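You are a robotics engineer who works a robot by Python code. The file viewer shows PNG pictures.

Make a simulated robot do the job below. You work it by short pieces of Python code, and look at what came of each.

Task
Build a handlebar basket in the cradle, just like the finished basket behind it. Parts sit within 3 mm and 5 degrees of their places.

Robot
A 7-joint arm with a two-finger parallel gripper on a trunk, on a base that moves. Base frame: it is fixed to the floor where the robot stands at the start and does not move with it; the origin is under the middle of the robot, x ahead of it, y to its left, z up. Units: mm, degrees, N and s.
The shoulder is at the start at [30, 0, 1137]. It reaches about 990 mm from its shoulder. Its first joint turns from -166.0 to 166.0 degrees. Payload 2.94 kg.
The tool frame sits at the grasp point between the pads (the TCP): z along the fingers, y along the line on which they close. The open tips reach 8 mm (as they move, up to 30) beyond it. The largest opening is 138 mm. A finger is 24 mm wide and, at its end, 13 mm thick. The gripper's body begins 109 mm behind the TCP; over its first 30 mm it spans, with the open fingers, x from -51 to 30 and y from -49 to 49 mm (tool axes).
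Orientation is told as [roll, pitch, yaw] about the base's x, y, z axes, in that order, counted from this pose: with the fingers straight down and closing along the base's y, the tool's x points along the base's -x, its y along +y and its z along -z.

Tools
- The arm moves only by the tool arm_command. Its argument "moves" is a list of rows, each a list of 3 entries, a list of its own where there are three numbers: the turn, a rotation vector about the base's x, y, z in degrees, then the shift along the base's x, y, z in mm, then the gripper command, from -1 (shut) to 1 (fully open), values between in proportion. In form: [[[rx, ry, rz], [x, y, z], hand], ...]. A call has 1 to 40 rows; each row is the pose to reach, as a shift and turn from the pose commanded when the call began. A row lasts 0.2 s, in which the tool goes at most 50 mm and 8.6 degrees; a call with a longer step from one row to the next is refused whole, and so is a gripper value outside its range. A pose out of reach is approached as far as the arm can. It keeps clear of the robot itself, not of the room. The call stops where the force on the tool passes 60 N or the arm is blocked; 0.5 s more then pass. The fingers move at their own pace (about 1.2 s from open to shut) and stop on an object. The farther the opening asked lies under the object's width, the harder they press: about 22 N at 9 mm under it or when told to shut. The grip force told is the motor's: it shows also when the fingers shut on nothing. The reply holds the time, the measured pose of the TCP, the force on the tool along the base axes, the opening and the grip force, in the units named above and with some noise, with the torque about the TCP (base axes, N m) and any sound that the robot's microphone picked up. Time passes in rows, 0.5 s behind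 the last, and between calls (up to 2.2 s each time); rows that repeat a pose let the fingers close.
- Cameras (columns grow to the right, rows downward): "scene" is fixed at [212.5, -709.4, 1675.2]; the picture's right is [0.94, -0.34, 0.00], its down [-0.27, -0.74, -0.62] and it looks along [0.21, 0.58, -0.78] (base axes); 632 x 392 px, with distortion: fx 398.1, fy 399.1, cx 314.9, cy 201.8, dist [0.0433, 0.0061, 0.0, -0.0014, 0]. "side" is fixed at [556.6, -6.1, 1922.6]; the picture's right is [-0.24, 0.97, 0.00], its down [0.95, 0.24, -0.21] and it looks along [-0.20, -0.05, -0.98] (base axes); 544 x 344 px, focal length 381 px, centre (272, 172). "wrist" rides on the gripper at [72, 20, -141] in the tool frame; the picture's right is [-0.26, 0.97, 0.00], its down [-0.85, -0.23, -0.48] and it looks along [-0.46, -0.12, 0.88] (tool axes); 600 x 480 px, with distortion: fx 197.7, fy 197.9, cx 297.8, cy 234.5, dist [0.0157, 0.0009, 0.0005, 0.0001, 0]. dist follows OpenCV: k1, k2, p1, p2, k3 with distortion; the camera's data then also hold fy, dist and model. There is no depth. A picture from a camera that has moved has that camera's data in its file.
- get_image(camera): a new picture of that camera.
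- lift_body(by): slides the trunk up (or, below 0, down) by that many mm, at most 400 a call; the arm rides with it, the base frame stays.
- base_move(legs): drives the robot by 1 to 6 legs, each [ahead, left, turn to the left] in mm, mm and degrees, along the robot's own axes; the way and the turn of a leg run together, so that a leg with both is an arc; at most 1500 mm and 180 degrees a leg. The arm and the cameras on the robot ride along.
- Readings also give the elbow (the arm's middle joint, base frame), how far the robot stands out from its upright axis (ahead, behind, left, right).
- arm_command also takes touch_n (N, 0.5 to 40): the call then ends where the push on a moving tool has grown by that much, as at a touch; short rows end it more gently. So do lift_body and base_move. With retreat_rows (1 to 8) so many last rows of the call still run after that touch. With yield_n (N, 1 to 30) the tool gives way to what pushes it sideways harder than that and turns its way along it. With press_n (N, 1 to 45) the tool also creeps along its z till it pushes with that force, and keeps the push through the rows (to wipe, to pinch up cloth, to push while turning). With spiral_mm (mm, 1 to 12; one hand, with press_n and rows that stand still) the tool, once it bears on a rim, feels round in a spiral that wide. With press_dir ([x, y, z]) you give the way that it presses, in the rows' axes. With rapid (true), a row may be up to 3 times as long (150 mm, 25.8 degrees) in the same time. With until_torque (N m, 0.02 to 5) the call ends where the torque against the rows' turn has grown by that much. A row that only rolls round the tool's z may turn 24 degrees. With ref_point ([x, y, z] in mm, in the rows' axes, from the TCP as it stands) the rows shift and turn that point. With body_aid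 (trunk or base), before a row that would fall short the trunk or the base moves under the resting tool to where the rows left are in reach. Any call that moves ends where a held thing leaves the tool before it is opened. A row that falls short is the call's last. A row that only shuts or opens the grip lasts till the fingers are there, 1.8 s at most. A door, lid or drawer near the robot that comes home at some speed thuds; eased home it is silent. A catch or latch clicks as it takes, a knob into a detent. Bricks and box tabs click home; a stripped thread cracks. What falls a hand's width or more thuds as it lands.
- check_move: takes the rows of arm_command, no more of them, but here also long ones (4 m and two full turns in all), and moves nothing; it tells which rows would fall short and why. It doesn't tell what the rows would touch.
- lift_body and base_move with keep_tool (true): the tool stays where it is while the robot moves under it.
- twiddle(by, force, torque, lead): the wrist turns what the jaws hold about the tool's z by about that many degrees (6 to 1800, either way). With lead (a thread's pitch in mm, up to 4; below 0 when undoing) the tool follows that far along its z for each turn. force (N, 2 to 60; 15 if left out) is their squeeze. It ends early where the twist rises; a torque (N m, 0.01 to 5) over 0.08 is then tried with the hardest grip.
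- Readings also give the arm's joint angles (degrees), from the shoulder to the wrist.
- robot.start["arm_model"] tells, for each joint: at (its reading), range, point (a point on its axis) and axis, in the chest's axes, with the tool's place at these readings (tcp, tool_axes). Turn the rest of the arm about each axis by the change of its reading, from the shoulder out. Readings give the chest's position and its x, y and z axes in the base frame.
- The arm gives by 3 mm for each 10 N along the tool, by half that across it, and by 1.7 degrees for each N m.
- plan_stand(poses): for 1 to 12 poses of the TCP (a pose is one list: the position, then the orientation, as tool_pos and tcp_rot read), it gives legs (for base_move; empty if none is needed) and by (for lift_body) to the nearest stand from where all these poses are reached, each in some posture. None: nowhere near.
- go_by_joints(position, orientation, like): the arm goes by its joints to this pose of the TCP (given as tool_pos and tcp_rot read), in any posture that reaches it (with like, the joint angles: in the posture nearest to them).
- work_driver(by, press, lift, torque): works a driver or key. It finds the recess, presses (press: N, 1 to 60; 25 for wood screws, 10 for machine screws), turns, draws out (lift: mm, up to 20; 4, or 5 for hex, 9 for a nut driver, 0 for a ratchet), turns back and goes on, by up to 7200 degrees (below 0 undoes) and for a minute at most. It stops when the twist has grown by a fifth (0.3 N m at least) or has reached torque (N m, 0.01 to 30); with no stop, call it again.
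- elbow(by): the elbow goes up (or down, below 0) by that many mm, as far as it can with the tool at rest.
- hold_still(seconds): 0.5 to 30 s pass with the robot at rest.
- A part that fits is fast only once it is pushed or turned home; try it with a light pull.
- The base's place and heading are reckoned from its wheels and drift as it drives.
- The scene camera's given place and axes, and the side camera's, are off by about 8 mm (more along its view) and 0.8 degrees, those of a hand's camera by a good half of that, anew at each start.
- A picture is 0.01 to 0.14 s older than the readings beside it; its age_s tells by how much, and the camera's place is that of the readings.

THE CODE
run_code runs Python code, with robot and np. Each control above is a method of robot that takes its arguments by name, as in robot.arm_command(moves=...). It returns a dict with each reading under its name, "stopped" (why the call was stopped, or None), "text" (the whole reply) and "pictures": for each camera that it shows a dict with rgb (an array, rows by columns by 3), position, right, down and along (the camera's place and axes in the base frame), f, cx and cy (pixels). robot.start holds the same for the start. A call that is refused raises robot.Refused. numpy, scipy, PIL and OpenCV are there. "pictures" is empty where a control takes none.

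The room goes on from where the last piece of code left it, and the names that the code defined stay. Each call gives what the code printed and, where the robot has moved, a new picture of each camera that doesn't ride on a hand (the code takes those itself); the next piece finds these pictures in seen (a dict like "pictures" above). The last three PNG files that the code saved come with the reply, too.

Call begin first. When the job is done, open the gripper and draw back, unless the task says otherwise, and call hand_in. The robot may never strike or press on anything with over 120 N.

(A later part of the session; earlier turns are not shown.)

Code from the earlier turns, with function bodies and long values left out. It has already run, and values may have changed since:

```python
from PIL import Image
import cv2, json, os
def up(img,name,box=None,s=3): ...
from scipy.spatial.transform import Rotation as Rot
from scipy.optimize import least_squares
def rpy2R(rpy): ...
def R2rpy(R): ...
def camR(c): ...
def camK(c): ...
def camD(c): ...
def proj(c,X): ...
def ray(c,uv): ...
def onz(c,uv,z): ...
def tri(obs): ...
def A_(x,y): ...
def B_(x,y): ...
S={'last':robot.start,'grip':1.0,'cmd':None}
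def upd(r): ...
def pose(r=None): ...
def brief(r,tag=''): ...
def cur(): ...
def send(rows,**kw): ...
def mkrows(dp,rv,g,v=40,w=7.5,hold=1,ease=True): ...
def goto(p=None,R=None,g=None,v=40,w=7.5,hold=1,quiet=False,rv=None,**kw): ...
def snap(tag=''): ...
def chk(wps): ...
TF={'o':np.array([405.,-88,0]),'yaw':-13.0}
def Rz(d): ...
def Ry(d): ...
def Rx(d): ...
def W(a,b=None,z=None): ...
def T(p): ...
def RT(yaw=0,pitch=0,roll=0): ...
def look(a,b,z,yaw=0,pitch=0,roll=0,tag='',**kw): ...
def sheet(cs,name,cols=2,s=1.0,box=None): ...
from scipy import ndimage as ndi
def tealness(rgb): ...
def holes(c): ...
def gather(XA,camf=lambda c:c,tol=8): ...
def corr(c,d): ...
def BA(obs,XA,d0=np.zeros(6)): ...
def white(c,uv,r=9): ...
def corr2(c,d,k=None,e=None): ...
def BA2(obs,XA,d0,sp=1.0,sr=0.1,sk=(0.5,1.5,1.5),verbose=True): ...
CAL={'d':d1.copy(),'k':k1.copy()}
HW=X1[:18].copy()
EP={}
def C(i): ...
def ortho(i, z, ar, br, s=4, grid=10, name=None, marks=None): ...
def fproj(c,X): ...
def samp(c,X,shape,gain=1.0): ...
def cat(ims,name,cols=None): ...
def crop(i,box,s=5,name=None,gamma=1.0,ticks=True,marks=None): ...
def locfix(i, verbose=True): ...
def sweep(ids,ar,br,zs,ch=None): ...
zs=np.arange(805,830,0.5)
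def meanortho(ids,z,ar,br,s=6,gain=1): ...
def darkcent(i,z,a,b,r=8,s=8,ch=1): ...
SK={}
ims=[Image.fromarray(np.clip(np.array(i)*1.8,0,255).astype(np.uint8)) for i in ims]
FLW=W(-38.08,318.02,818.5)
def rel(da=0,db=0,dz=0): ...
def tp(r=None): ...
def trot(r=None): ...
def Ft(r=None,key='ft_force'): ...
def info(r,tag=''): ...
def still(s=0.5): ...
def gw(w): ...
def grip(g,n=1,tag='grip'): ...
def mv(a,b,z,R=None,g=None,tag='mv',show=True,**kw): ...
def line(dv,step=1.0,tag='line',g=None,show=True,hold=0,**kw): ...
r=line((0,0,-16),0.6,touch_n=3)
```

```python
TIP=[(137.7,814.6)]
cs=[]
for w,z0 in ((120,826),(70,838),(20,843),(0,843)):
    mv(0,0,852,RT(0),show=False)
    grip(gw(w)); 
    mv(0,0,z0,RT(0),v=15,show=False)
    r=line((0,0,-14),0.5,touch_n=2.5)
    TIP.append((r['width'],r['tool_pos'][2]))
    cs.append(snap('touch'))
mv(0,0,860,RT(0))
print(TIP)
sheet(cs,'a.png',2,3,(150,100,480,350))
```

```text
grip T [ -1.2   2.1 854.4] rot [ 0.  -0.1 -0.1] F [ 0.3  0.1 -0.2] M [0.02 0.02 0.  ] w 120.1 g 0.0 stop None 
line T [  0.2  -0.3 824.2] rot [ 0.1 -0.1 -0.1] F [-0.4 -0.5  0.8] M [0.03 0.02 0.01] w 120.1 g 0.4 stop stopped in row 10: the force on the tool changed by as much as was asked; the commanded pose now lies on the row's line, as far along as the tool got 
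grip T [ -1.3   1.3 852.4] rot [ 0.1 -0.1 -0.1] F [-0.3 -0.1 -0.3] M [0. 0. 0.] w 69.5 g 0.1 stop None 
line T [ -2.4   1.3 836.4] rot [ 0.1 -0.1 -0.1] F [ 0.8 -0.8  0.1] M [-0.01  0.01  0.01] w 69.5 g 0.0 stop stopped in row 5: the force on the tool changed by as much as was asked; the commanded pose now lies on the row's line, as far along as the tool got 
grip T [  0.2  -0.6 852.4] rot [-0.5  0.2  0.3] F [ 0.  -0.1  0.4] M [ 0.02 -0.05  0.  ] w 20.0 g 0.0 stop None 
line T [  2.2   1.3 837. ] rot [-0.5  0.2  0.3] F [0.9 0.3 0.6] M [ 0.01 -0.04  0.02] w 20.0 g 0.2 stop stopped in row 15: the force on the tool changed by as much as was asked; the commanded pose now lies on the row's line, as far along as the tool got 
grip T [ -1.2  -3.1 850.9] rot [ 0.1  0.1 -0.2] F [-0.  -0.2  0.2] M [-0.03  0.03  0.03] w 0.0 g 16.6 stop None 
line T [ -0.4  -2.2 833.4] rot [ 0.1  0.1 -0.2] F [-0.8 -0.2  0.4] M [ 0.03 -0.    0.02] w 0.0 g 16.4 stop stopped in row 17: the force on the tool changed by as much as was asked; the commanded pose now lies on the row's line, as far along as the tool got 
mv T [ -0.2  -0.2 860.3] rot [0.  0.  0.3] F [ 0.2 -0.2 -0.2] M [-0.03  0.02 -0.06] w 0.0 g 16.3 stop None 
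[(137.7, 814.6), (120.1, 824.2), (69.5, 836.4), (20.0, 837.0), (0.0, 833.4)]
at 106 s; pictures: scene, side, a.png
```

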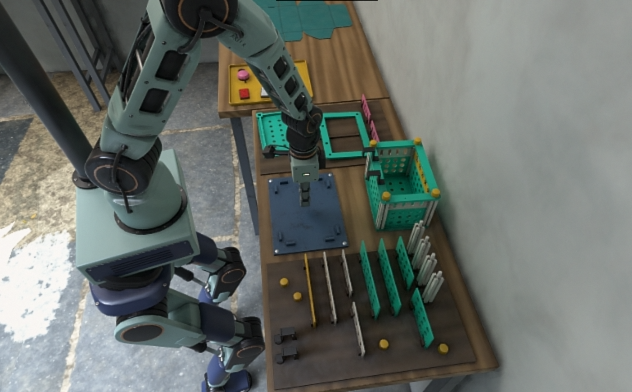

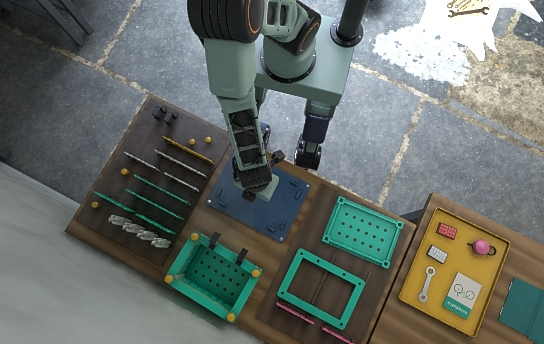

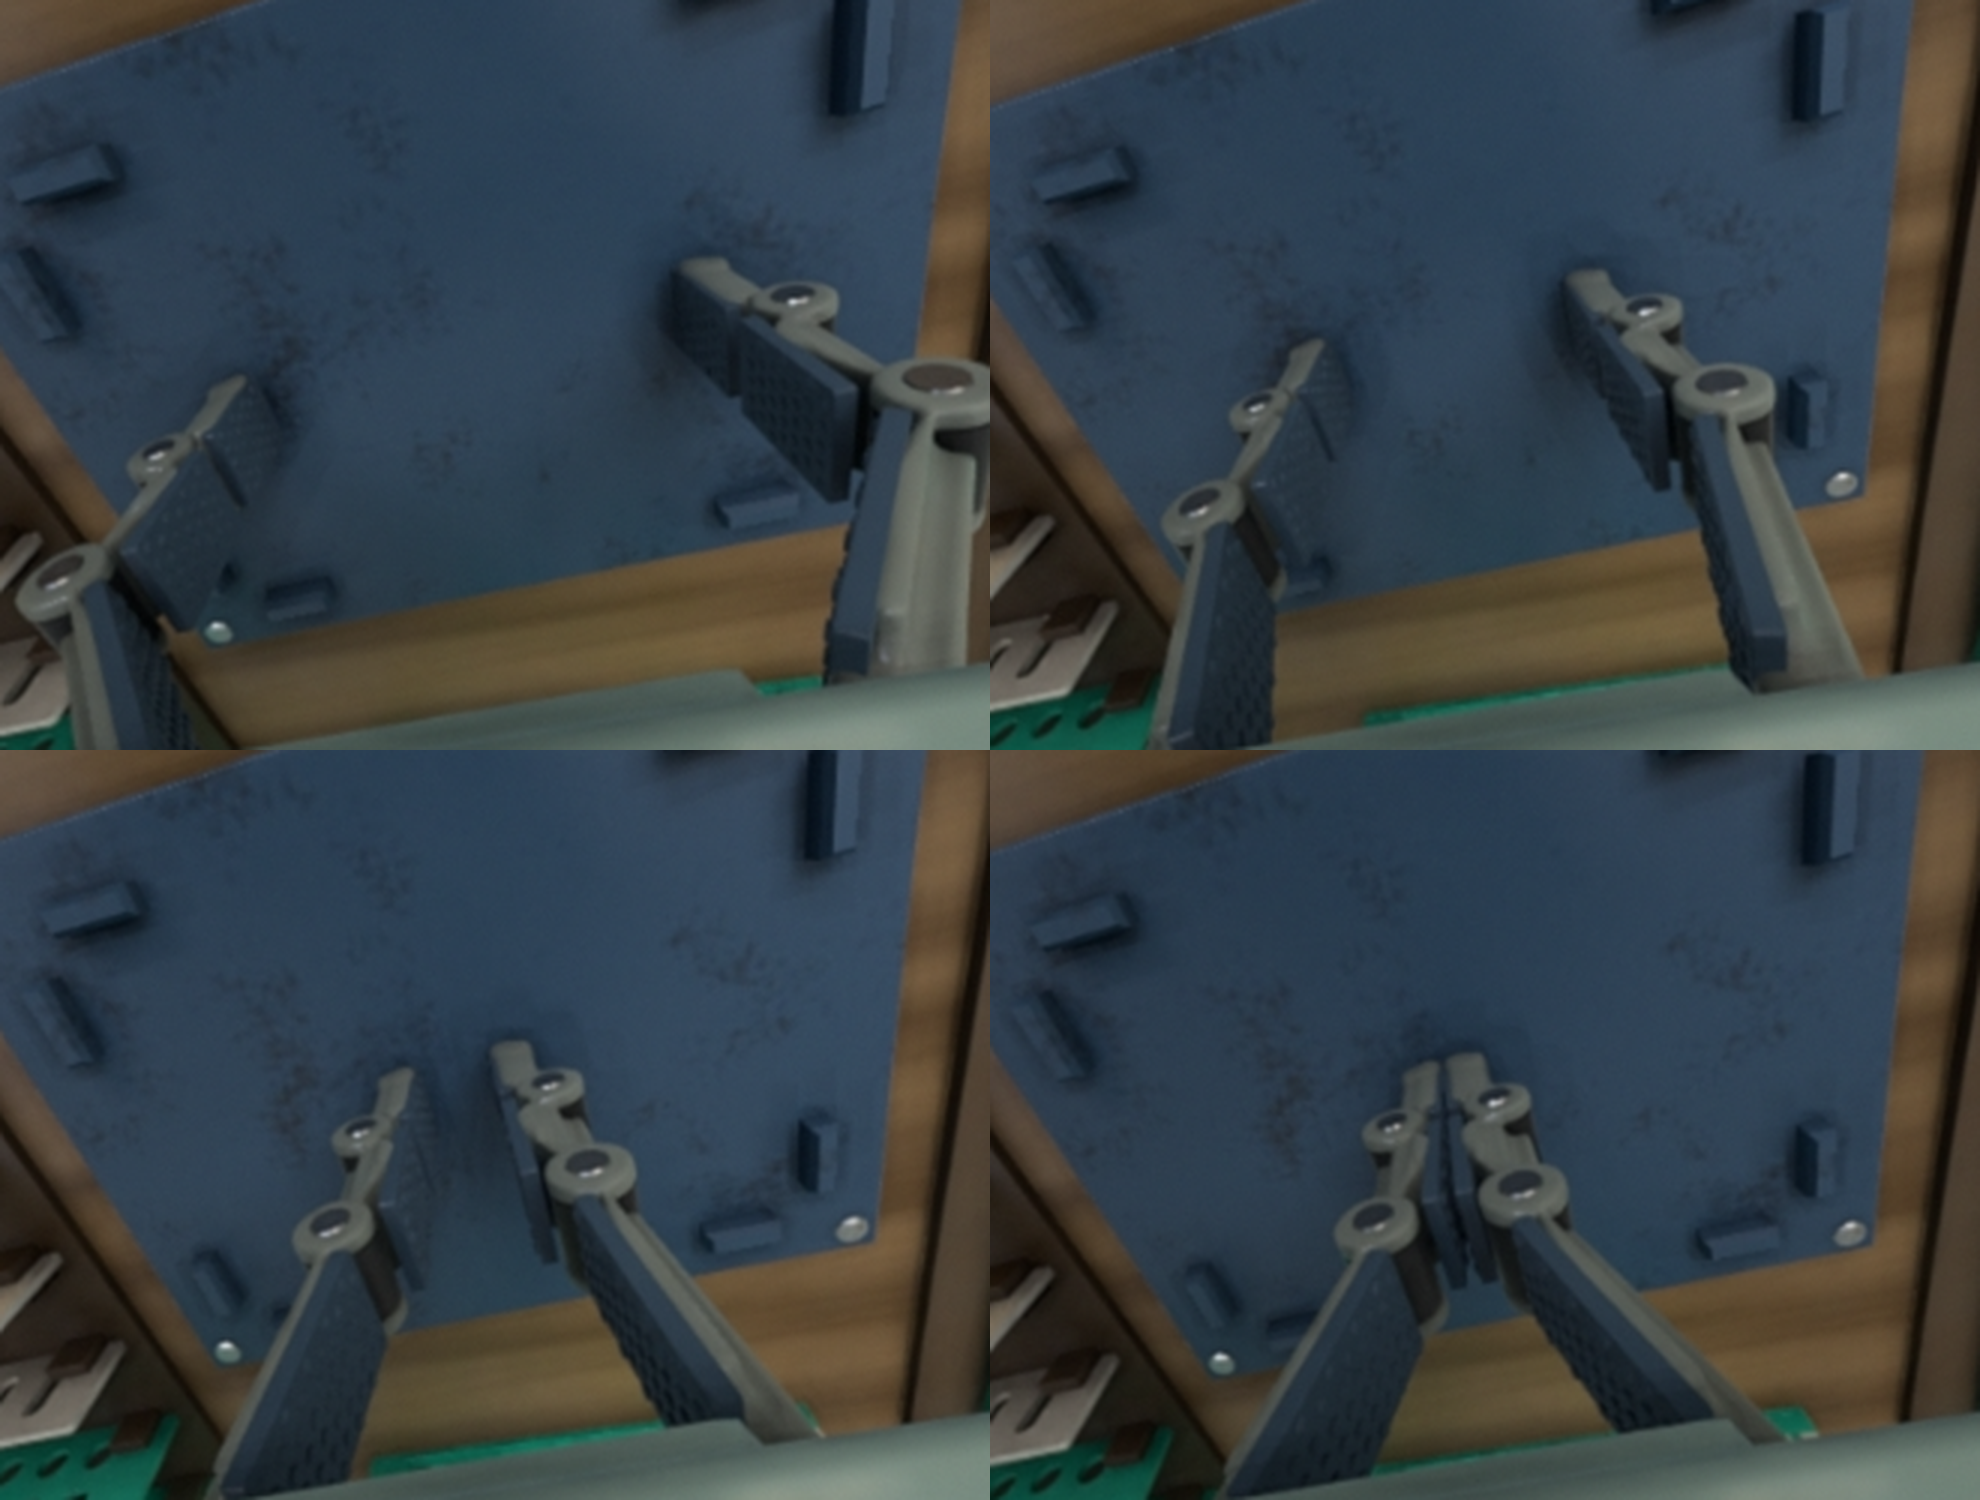

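```python
tw=np.array(TIP)
f=lambda p,w: p[0]+np.sqrt(p[1]**2-(w/2-p[2])**2)
s=least_squares(lambda p:f(p,tw[:,0])-tw[:,1],[778,60,21]); TIPP=s.x; print(s.x,s.fun)
def ext(w): return float(f(TIPP,np.array(w,float))-809.0)
print([(w,round(ext(w),1)) for w in (137.7,132,126,60,40,30,20,16,10,4,0)])
grip(gw(60))
mv(0,0,900,RT(0))
p0=tp()
for ax in range(3):
    out=[]
    for st in (0.7,0.7,0.7,0.7,-0.7,-0.7,-0.7,-0.7):
        dv=np.zeros(3); dv[ax]=st
        r=line(dv,1,show=False); out.append(tp()-p0)
    print(ax); print(np.array(out).T)
for k in range(4):
    still(1.0); print(tp()-p0,S['last']['chest position'])
```

```text
[779.9   58.11  22.28] [ 0.05 -0.15  0.25 -0.31  0.16]
[(137.7, 5.7), (132, 9.2), (126, 12.4), (60, 28.5), (40, 29.0), (30, 28.5), (20, 27.7), (16, 27.2), (10, 26.4), (4, 25.3), (0, 24.6)]
grip T [ -0.4  -0.2 860.4] rot [0.  0.  0.3] F [ 0.  -0.1 -0.1] M [-0.02  0.01 -0.01] w 59.8 g 0.1 stop None 
mv T [  0.8  -0.1 901.5] rot [0.  0.  0.3] F [-0.5  0.6 -0.4] M [ 0.01  0.02 -0.01] w 59.8 g 0.0 stop None 
0
[[ 0.55  0.57  0.98  1.8   0.95 -0.57  0.75 -0.85]
 [-0.18 -0.28  0.22  2.04  0.31  0.28  0.78  1.04]
 [ 0.1   0.1   0.2   0.1   0.5   0.7  -1.6   1.3 ]]
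1
[[-0.73 -0.61 -0.51 -0.57  0.16 -0.9  -0.9  -1.18]
 [ 0.97  1.81  1.83  3.05  2.49  1.75  1.75  0.25]
 [ 1.2   0.5   0.5  -1.8  -0.7  -0.6  -0.6  -0.7 ]]
2
[[-1.74 -1.52 -0.25 -0.99 -1.46 -0.77 -0.89 -0.56]
 [ 0.44  0.38  1.58  0.29  0.6  -0.68 -0.61  0.69]
 [ 1.2   1.1   2.1   3.2   2.7   1.    1.1  -0.7 ]]
[-0.64  0.58 -0.5 ] [19.3, -90.8, 1136.6]
[-0.64  0.58 -0.5 ] [19.3, -90.8, 1136.6]
[-0.64  0.58 -0.5 ] [19.3, -90.8, 1136.6]
[-0.64  0.58 -0.5 ] [19.3, -90.8, 1136.6]
at 123 s; pictures: scene, side
```

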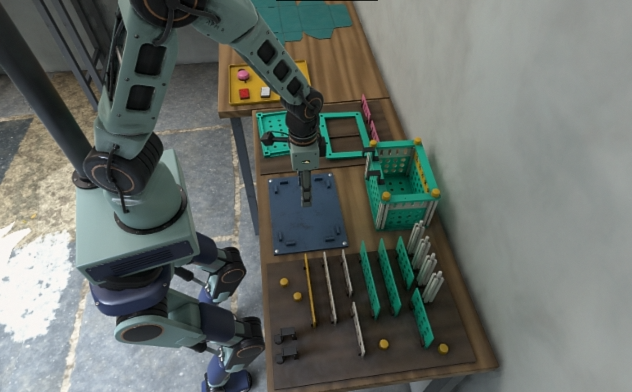

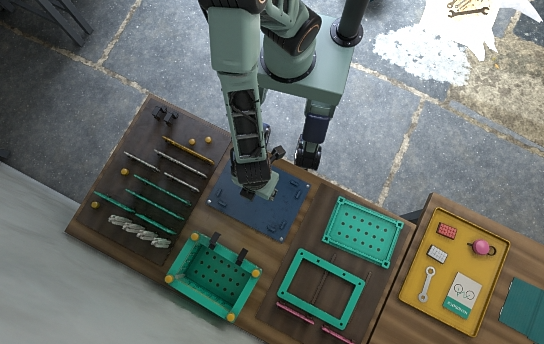

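```python
def relpose(c0,c1,z=809,ar=(-90,30),br=(-110,110),n=6000):
    # photometric: shift e (base frame) of c1 relative to its reading so that it agrees with c0
    rng=np.random.default_rng(0)
    X=W(np.c_[rng.uniform(*ar,n*5),rng.uniform(*br,n*5),np.full(n*5,z)])
    def gi(c):
        g=c['rgb'].astype(float).mean(2); return ndi.gaussian_filter(g,0.8)-ndi.gaussian_filter(g,5)
    g0,g1=gi(c0),gi(c1); u0=fproj(C(c0),X)
    ok=(u0[:,0]>8)&(u0[:,0]<592)&(u0[:,1]>8)&(u0[:,1]<470); X=X[ok];u0=u0[ok]
    v0=ndi.map_coordinates(g0,u0.T[::-1],order=1)
    def res(e):
        u=fproj(corr2(c1,CAL['d'],CAL['k'],np.r_[e,0,0,0]),X); return ndi.map_coordinates(g1,u.T[::-1],order=1)-v0
    s=least_squares(res,np.zeros(3),diff_step=None,x_scale=1,loss='soft_l1',f_scale=3,jac='3-point')
    return s.x
grip(1.0)
c0=snap('jit'); p0=tp(); cmd=np.zeros(3)
for k,dv in enumerate([(0,0,0),(0,0,0),(0.7,0,0),(0.7,0,0),(0,0.7,0),(0,0.7,0),(0,0,-0.7),(0,0,-0.7),(0.05,0,0),(0.05,0,0),(-1.5,-1.4,1.4)]):
    r=send([[[0,0,0],list(map(float,rel(*dv))),1.0]]); cmd+=dv
    c=snap('jit'); e=relpose(c0,c,ar=(-90,10))
    print(cmd,'read',tp()-p0,'cam',tp()-p0+e@Rz(TF['yaw']),r['joint angles'],r['chest position'])
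```

```text
grip T [  0.2   0.5 901. ] rot [0.  0.  0.3] F [-0.4  0.1 -0. ] M [-0.02 -0.01 -0.01] w 138.0 g 0.2 stop None 
[0. 0. 0.] read [0. 0. 0.] cam [-0.01  0.07  0.07] [27.1, 22.8, 31.7, 131.8, -23.2, 30.7, 34.9] [19.3, -90.8, 1136.6]
[0. 0. 0.] read [0. 0. 0.] cam [-0.01  0.08  0.  ] [27.1, 22.8, 31.7, 131.8, -23.2, 30.7, 34.9] [19.3, -90.8, 1136.6]
[0.7 0.  0. ] read [1.84 0.92 1.  ] cam [ 1.34 -0.32  1.96] [27.1, 22.9, 31.7, 131.6, -23.2, 30.8, 34.8] [19.3, -90.8, 1136.6]
[1.4 0.  0. ] read [1.87 0.82 1.  ] cam [ 1.43 -0.47  1.92] [27.1, 22.9, 31.7, 131.6, -23.2, 30.8, 34.8] [19.3, -90.8, 1136.6]
[1.4 0.7 0. ] read [2.4  0.74 1.  ] cam [ 2.01 -0.54  2.02] [27.1, 22.9, 31.6, 131.5, -23.2, 30.8, 34.8] [19.3, -90.8, 1136.6]
[1.4 1.4 0. ] read [0.78 2.02 0.7 ] cam [0.32 1.09 0.17] [26.9, 22.9, 31.6, 131.4, -23.3, 30.9, 34.9] [19.3, -90.7, 1136.6]
[ 1.4  1.4 -0.7] read [0.9  1.94 0.7 ] cam [0.46 1.08 0.12] [26.9, 23.0, 31.6, 131.4, -23.3, 30.9, 34.9] [19.3, -90.8, 1136.6]
[ 1.4  1.4 -1.4] read [ 1.45  0.83 -0.6 ] cam [1.19 0.27 0.1 ] [26.8, 23.1, 31.5, 131.4, -23.4, 30.7, 35.1] [19.3, -90.8, 1136.6]
[ 1.45  1.4  -1.4 ] read [ 1.26  0.79 -0.6 ] cam [0.98 0.24 0.15] [26.8, 23.1, 31.5, 131.4, -23.4, 30.7, 35.1] [19.3, -90.8, 1136.6]
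[ 1.5  1.4 -1.4] read [ 1.26  0.79 -0.5 ] cam [0.98 0.24 0.2 ] [26.8, 23.1, 31.5, 131.4, -23.4, 30.7, 35.1] [19.3, -90.8, 1136.6]
[0. 0. 0.] read [ 0.13 -0.59  0.5 ] cam [-0.21 -1.84  0.89] [27.1, 22.8, 31.7, 131.7, -23.2, 30.7, 34.8] [19.2, -90.8, 1136.6]
at 128 s; pictures: scene, side
```

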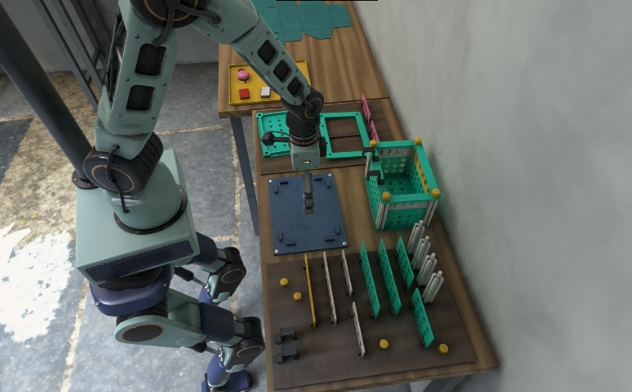

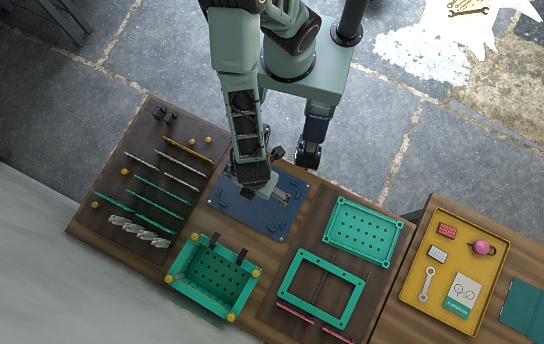

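```python
def pnp(c,Xw=None,sp=3,sr=0.5):
    Xw=HW if Xw is None else Xw
    cc=corr2(c,CAL['d'],CAL['k']); hh=holes(c); uv=fproj(cc,Xw); Xs=[];U=[]
    for j in range(len(Xw)):
        dd=np.linalg.norm(hh[:,:2]-uv[j],axis=1);k=dd.argmin()
        if dd[k]<5 and hh[k,2]>12: Xs.append(Xw[j]);U.append(hh[k,:2])
    Xs=np.array(Xs);U=np.array(U)
    def res(e): return np.r_[((fproj(corr2(c,CAL['d'],CAL['k'],e),Xs)-U)/0.08).ravel(),e[:3]/sp,e[3:]/sr]
    s=least_squares(res,np.zeros(6),loss='soft_l1',f_scale=2)
    return s.x,len(Xs),np.sqrt((s.fun[:-6]**2).mean())*0.08
mv(0,0,960,RT(0)); mv(-39,318,930,RT(94.1)); mv(-39,330,860,RT(94.1))
cmd=np.zeros(3); p0=None
for k,dv in enumerate([(0,0,0)]+[(0.5,0,0)]*5+[(0,0.5,0)]*5+[(0,0,-0.5)]*5+[(-2.5,-2.5,2.5),(0,0,5),(0,0,-5),(0,0,5),(0,0,-5),(0,0,-5),(0,0,-5)]):
    r=send([[[0,0,0],list(map(float,rel(*dv))),1.0]]*2); cmd+=dv
    c=snap('jit'); e,n,rms=pnp(c,sr=0.15); pt=tp()+e[:3]@Rz(TF['yaw'])
    if p0 is None: p0=T(cur()[0]); print(p0)
    print(cmd,'read-cmd',tp()-p0-cmd,'cam-cmd',pt-p0-cmd,'rot',trot(),e[3:],n,round(rms,2))
up(c['rgb'],'a.png',None,2)
```

```text
mv T [ -0.7   1.5 961. ] rot [-0.  -0.1  0.3] F [ 0.1 -0.1 -0.1] M [0.01 0.   0.01] w 138.0 g 0.1 stop None 
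mv T [-38.8 317.6 931.1] rot [ 0.1  0.1 94.2] F [ 0.8 -0.   0.6] M [0.   0.   0.02] w 138.0 g 0.1 stop None 
mv T [-39.4 330.5 861.6] rot [ 0.2  0.1 94.2] F [ 0.7 -0.7 -0.1] M [-0.    0.02  0.02] w 138.0 g 0.0 stop None 
[-39. 330. 860.]
[0. 0. 0.] read-cmd [-0.36  0.34  2.1 ] cam-cmd [0.83 0.18 0.65] rot [ 0.1   0.   94.18] [-0.02  0.06  0.06] 18 0.04
[0.5 0.  0. ] read-cmd [-0.98  1.34  2.1 ] cam-cmd [0.18 1.1  0.67] rot [ 0.1   0.   94.18] [0.01 0.06 0.06] 18 0.04
[1. 0. 0.] read-cmd [-1.48  1.34  2.1 ] cam-cmd [-0.28  1.12  0.66] rot [ 0.1   0.   94.18] [-0.    0.07  0.06] 18 0.04
[1.5 0.  0. ] read-cmd [-1.72  0.17  1.1 ] cam-cmd [-0.94  0.1   1.01] rot [ 0.1   0.   94.18] [ 0.07 -0.   -0.06] 18 0.05
[2. 0. 0.] read-cmd [-2.32  0.15  1.  ] cam-cmd [-1.63  0.12  0.88] rot [ 0.1   0.   94.18] [ 0.07 -0.01 -0.06] 18 0.05
[2.5 0.  0. ] read-cmd [-0.61 -0.59  1.8 ] cam-cmd [-0.14 -0.71  2.57] rot [ 0.1   0.   94.18] [-0.05 -0.06 -0.03] 18 0.04
[2.5 0.5 0. ] read-cmd [ 0.2  -0.09  0.8 ] cam-cmd [ 1.15 -1.23  0.47] rot [ 0.1   0.1  94.18] [-0.07  0.07  0.02] 18 0.04
[2.5 1.  0. ] read-cmd [ 0.17 -0.5   0.8 ] cam-cmd [ 1.09 -1.68  0.5 ] rot [ 0.1   0.   94.18] [-0.06  0.06  0.02] 18 0.04
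[2.5 1.5 0. ] read-cmd [-0.09  0.18  2.1 ] cam-cmd [ 0.49 -0.41  2.21] rot [ 0.1   0.1  94.18] [ 0.04  0.08 -0.02] 18 0.03
[2.5 2.  0. ] read-cmd [-0.09 -0.32  2.1 ] cam-cmd [ 0.47 -0.95  2.25] rot [ 0.1   0.   94.18] [ 0.05  0.08 -0.02] 18 0.03
[2.5 2.5 0. ] read-cmd [-0.29  0.56  1.6 ] cam-cmd [0.51 1.17 1.71] rot [ 0.1   0.1  94.18] [-0.03  0.02  0.01] 18 0.04
[ 2.5  2.5 -0.5] read-cmd [-0.41  0.64  0.4 ] cam-cmd [0.21 0.61 0.84] rot [ 0.1   0.   94.18] [-0.08  0.04 -0.04] 18 0.03
[ 2.5  2.5 -1. ] read-cmd [-0.51  0.62  0.9 ] cam-cmd [0.14 0.6  1.26] rot [ 0.1   0.   94.18] [-0.09  0.04 -0.05] 18 0.03
[ 2.5  2.5 -1.5] read-cmd [-0.51  0.62  1.5 ] cam-cmd [0.17 0.6  1.89] rot [ 0.1   0.   94.18] [-0.09  0.06 -0.05] 18 0.03
[ 2.5  2.5 -2. ] read-cmd [-0.51  0.62  2.  ] cam-cmd [0.16 0.59 2.4 ] rot [ 0.1   0.   94.18] [-0.09  0.05 -0.05] 18 0.03
[ 2.5  2.5 -2.5] read-cmd [-0.23  1.19  2.6 ] cam-cmd [1.56 0.71 3.14] rot [ 0.1   0.   94.18] [-0.07  0.01 -0.07] 18 0.04
[0. 0. 0.] read-cmd [1.14 0.47 1.6 ] cam-cmd [1.43 0.19 0.87] rot [ 0.1   0.   94.18] [-0.01  0.03 -0.04] 18 0.05
[0. 0. 5.] read-cmd [-0.09  0.51  1.2 ] cam-cmd [-0.05  1.45  0.41] rot [ 0.1   0.   94.18] [-0.04  0.02 -0.02] 18 0.03
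[0. 0. 0.] read-cmd [0.07 1.16 1.4 ] cam-cmd [0.19 1.32 1.65] rot [ 0.2   0.1  94.18] [ 0.05 -0.01  0.03] 18 0.04
[0. 0. 5.] read-cmd [-0.96  1.65  1.5 ] cam-cmd [1.2  2.48 0.19] rot [ 0.    0.   94.18] [ 0.01  0.01 -0.02] 18 0.05
[0. 0. 0.] read-cmd [-1.  -0.   0.6] cam-cmd [ 0.2  -1.25  0.48] rot [ 0.1   0.   94.18] [ 0.03 -0.   -0.04] 18 0.04
[ 0.  0. -5.] read-cmd [-0.75  0.26  0.  ] cam-cmd [ 0.22 -0.03  0.46] rot [ 0.1   0.1  94.18] [0.01 0.06 0.01] 18 0.04
[  0.   0. -10.] read-cmd [-1.11 -1.36  1.  ] cam-cmd [-0.49 -2.32  0.84] rot [ 0.1   0.1  94.18] [ 0.07 -0.04 -0.05] 18 0.05
at 146 s; pictures: scene, side, a.png
```

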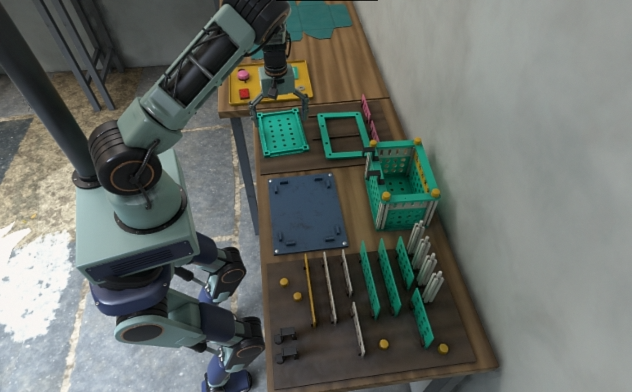

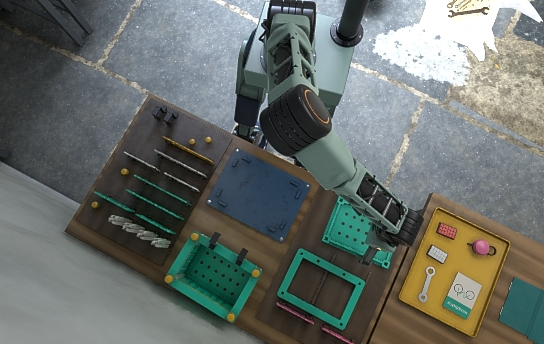

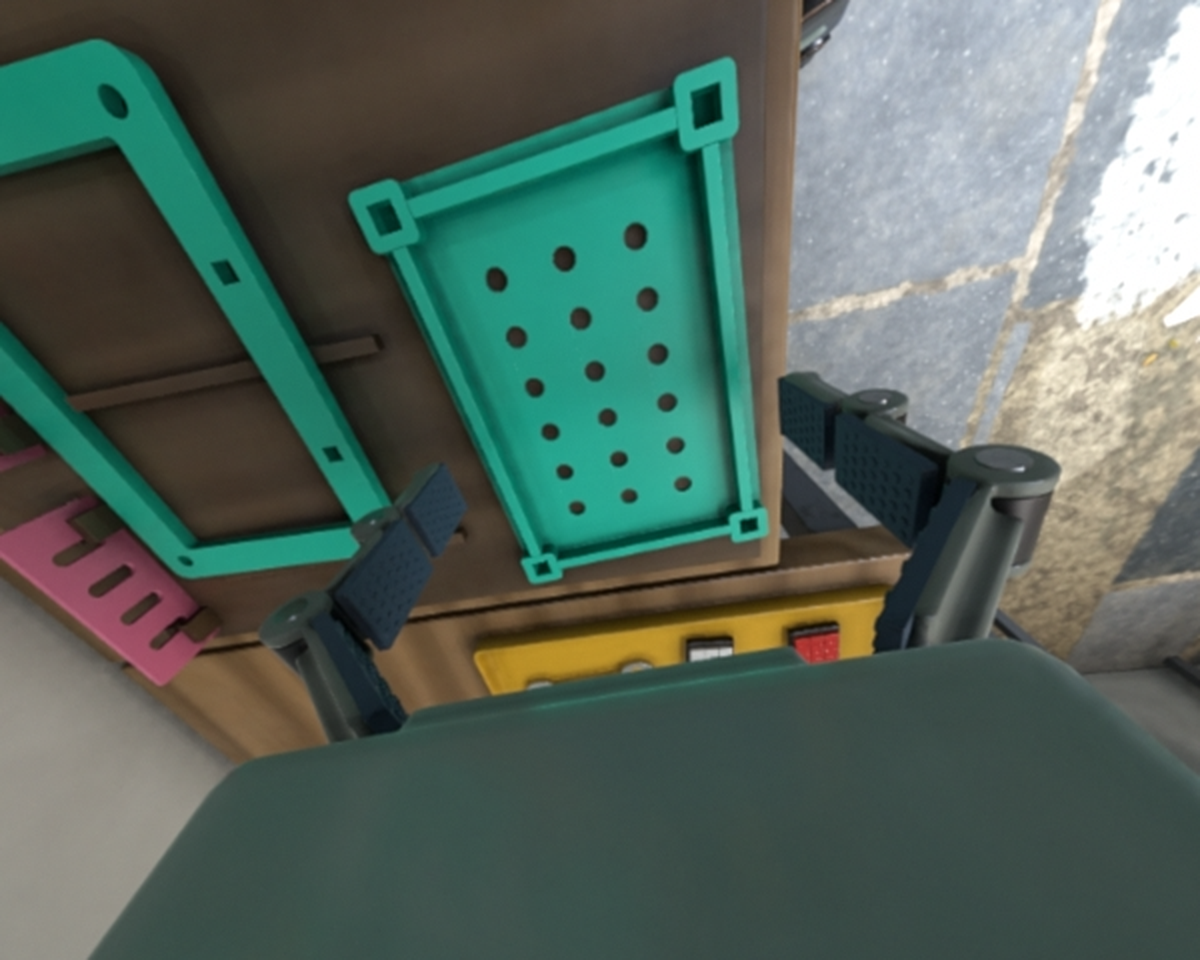

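```python
S['var']=1.0
def send(rows,**kw):
    p,R=cur(); fresh=S['cmd'] is None
    r=upd(robot.arm_command(moves=rows,**kw))
    S['grip']=rows[-1][2]; pm,Rm=pose(r); d=np.array(rows[-1][1],float)
    if fresh: S['var']=1.0
    Rn=Rot.from_rotvec(rows[-1][0],degrees=True).as_matrix()@R
    special=any(k in kw for k in ('yield_n','spiral_mm','ref_point','retreat_rows'))
    if special: S['cmd']=None
    elif 'press_n' in kw: S['cmd']=None
    elif r['stopped'] is None:
        pc=p+d
        if np.linalg.norm(d)>3 and np.linalg.norm(r['ft_force'])<3.0 and np.linalg.norm(pm-pc)<6:
            K=S['var']/(S['var']+0.8); pc=pc+K*(pm-pc); S['var']=max((1-K)*S['var'],0.06)
            Rn=Rot.from_rotvec(0.3*Rot.from_matrix(Rm@Rn.T).as_rotvec()).as_matrix()@Rn
        S['cmd']=(pc,Rn)
    elif 'touch_n' in kw and np.linalg.norm(rows[-1][0])<1e-6 and np.linalg.norm(d)>0:
        u=d/np.linalg.norm(d); S['cmd']=(p+u*((pm-p)@u),R); S['var']=max(S['var'],0.3)
    else: S['cmd']=None
    return r
def truepos(c=None):
    c=c or snap('loc'); e,n,rms=pnp(c,sr=0.15); EP[c['id']]=e
    return T(c['tp']+e[:3]),n,rms
mv(-39.1,318.3,850,RT(94.1)); grip(gw(132))
mv(-39.1,318.3,832,RT(94.1),v=10); print(truepos())
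r=line((0,0,-16),0.5,touch_n=2.5); print(truepos()); print('tips',tp()[2]-ext(r['width']))
crop(-1,(100,60,560,380),3,'a.png')
```

```text
mv T [-39.8 318.1 850.4] rot [ 0.1  0.  94.2] F [ 0.3  0.6 -0.3] M [ 0.   -0.01  0.  ] w 138.0 g 0.2 stop None 
grip T [-39.6 318.2 850.5] rot [ 0.1  0.  94.2] F [ 0.1 -0.3  0.1] M [ 0.    0.04 -0.01] w 132.0 g 0.0 stop None 
mv T [-38.8 318.6 833.2] rot [ 0.1  0.  94.2] F [ 0.8 -0.4  0. ] M [0.   0.   0.01] w 132.0 g 0.0 stop None 
(array([-37.96, 317.36, 833.18]), 18, np.float64(0.04858216404925918))
line T [-39.4 319.1 819.3] rot [ 0.   0.  94.2] F [ 0.  -0.5  1.3] M [-0.01 -0.05  0.  ] w 132.0 g 0.2 stop stopped in row 31: the force on the tool changed by as much as was asked; the commanded pose now lies on the row's line, as far along as the tool got 
(array([-39.1 , 318.92, 819.46]), 18, np.float64(0.04103298988776418))
tips 810.1262445092199
at 155 s; pictures: scene, side, a.png
```

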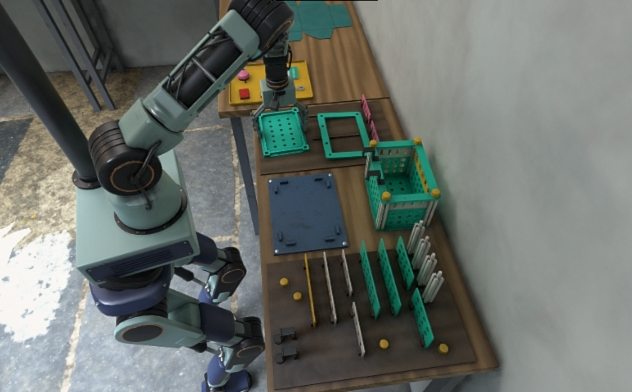

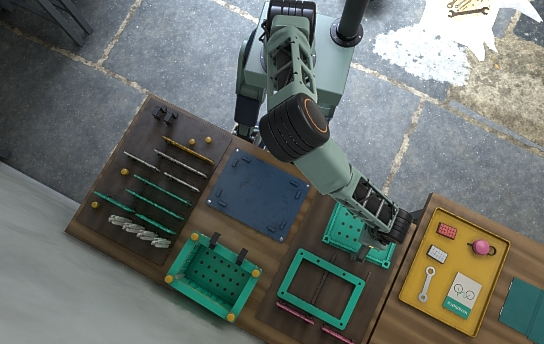

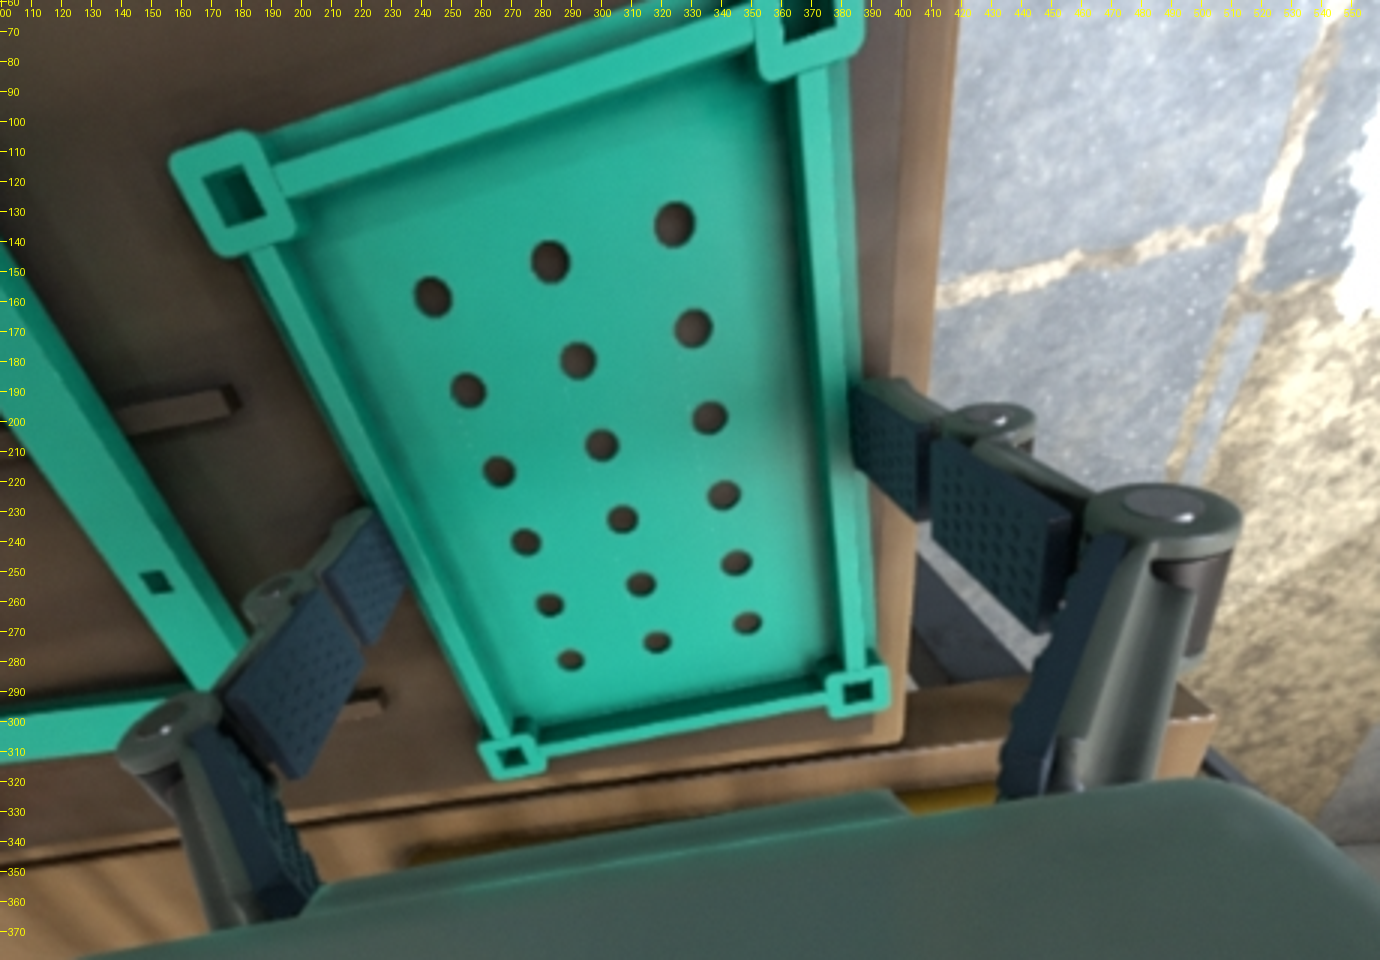

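```python
mv(-39.1,318.3,824.5,RT(94.1),v=5); print(truepos())
grip(gw(119),2)
c=snap('floor gripped'); print(truepos(c))
r=line((0,0,25),3,hold=2)
c=snap('floor lifted'); print(truepos(c))
crop(-1,(100,60,560,380),3,'a.png')
```

```text
mv T [-38.2 320.4 825.2] rot [ 0.1  0.  94.2] F [-0.  -0.7 -0.3] M [-0.01 -0.    0.03] w 132.0 g 0.1 stop None 
(array([-38.18, 320.74, 823.79]), 18, np.float64(0.04062491072345598))
grip T [-38.2 320.4 825.4] rot [ 0.1  0.  94.2] F [-0.1  0.   0.1] M [ 0.06 -0.01  0.  ] w 126.1 g 14.6 stop None 
(array([-38.87, 320.71, 824.05]), 18, np.float64(0.04145997619517426))
line T [-39.  320.  849.6] rot [ 0.1  0.  94.2] F [ 0.1 -0.5 -0.7] M [-0.02 -0.02 -0.02] w 126.1 g 14.7 stop None 
(array([-38.18, 319.63, 826.16]), 2, np.float64(0.028058644663831695))
at 159 s; pictures: scene, side, a.png
```

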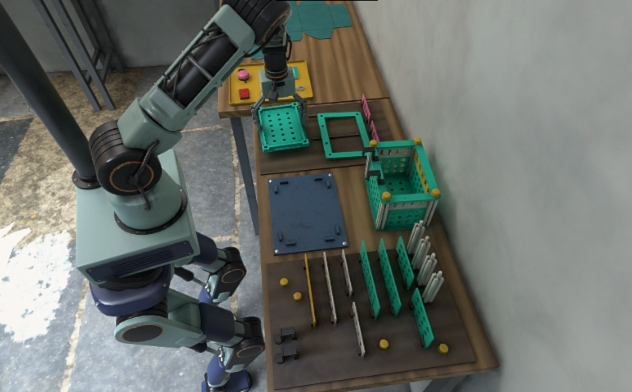

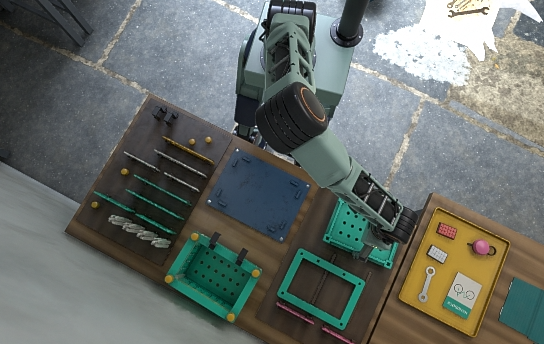

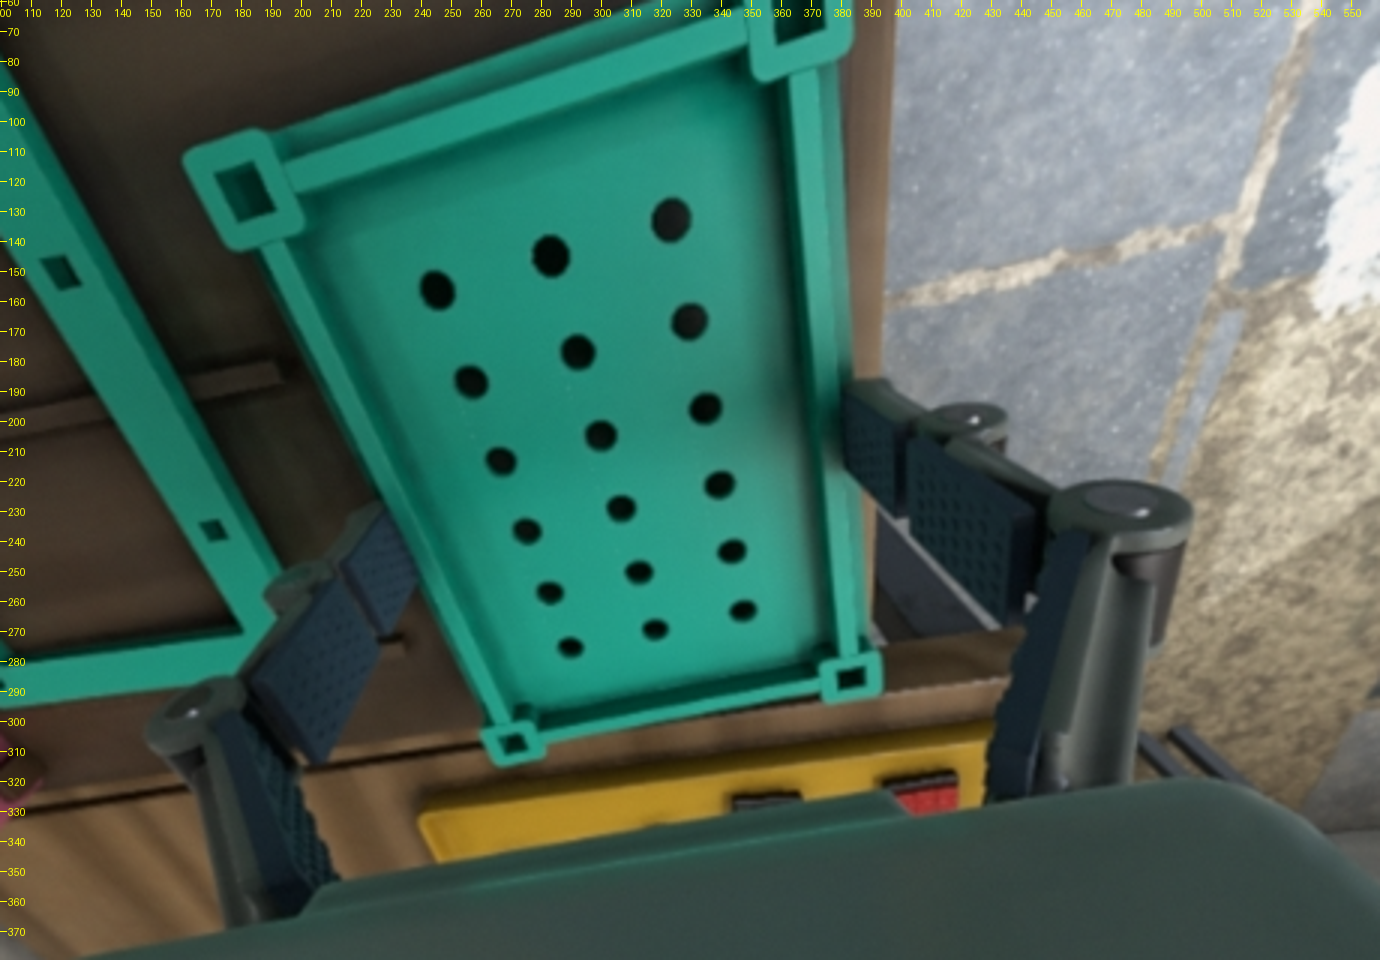

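```python
def tr(*obs):
    X,e=tri([(C(i),np.array(uv,float)) for i,uv in obs]); return T(X).round(1),np.round(e,1)
mv(-39,320,880,RT(94.1),v=20); mv(0.3,2.4,880,RT(90),v=25,w=3); mv(0.3,2.4,850,RT(90),v=10)
c=snap('floor over cradle'); print(c['id'])
crop(-1,(100,0,560,340),3,'a.png',0.8)
cat([crop(14,(175,155,385,305),4,None,0.7),crop(16,(305,125,555,295),4,None,0.7),crop(13,(45,175,265,315),4,None,0.7),crop(4,(0,110,230,330),3,None,0.7)],'b.png',2)
```

```text
mv T [-39.8 319.2 880. ] rot [ 0.1  0.  94.2] F [-0.1 -0.3 -0.4] M [-0.05 -0.01  0.01] w 126.1 g 14.9 stop None 
mv T [ -0.1   1.9 881.1] rot [-0.2  0.2 90.4] F [-0.4 -0.2 -1.4] M [-0.03 -0.02  0.  ] w 126.1 g 14.1 stop None 
mv T [  1.5   1.8 849.9] rot [ 0.   0.  89.8] F [-0.5  0.4 -1.1] M [-0.02 -0.03 -0.01] w 126.1 g 14.3 stop None 
69
at 165 s; pictures: scene, side, a.png
```

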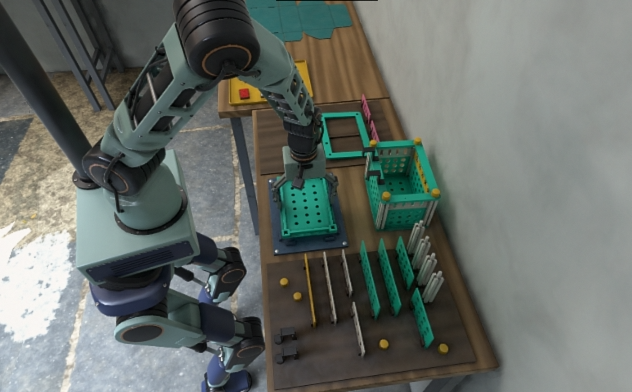

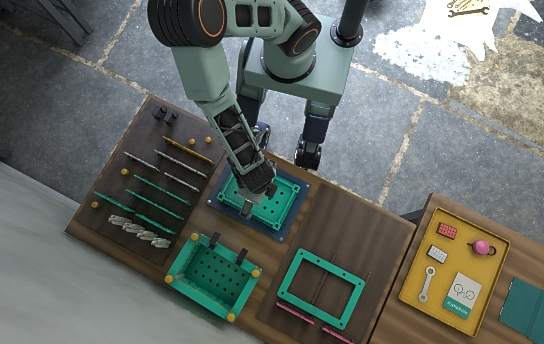

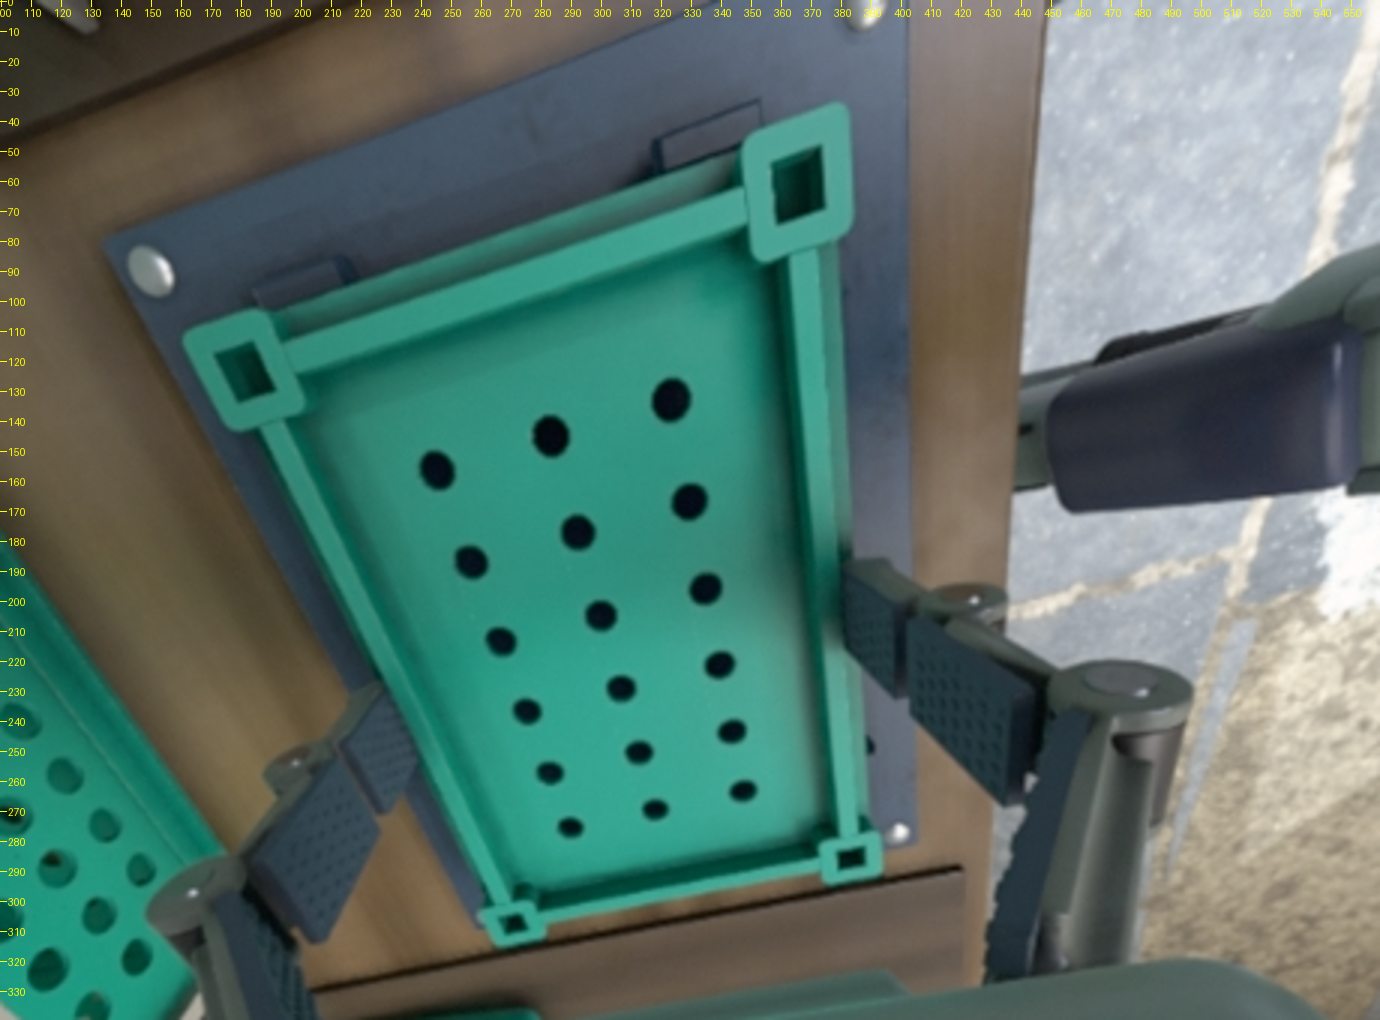

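```python
mv(0.3,2.4,839,RT(90),v=5)
r=line((0,0,-16),0.6,touch_n=3)
c=snap('floor down'); print(c['id'])
cat([ortho(c['id'],817,(-100,100),(-130,130),4)],'a.png')
print(os.getcwd(),os.listdir('.'))
```

```text
mv T [ -0.4   1.6 838.1] rot [ 0.   0.  89.8] F [ 0.2 -0.2 -1.1] M [0.03 0.03 0.03] w 126.1 g 14.8 stop None 
line T [  0.5   3.  835. ] rot [ 0.   0.  89.9] F [ 0.3 -1.2 -0.9] M [0.01 0.   0.05] w 126.1 g 14.8 stop stopped in row 12: the force on the tool changed by as much as was asked; the commanded pose now lies on the row's line, as far along as the tool got 
70
/workdir/runs/start0 ['now.json', '.link', '.new', 'a.png', '.mark', 'c.png', '.shown', 'printed.txt', 'pics', 'b.png']
at 169 s; pictures: scene, side, a.png
```

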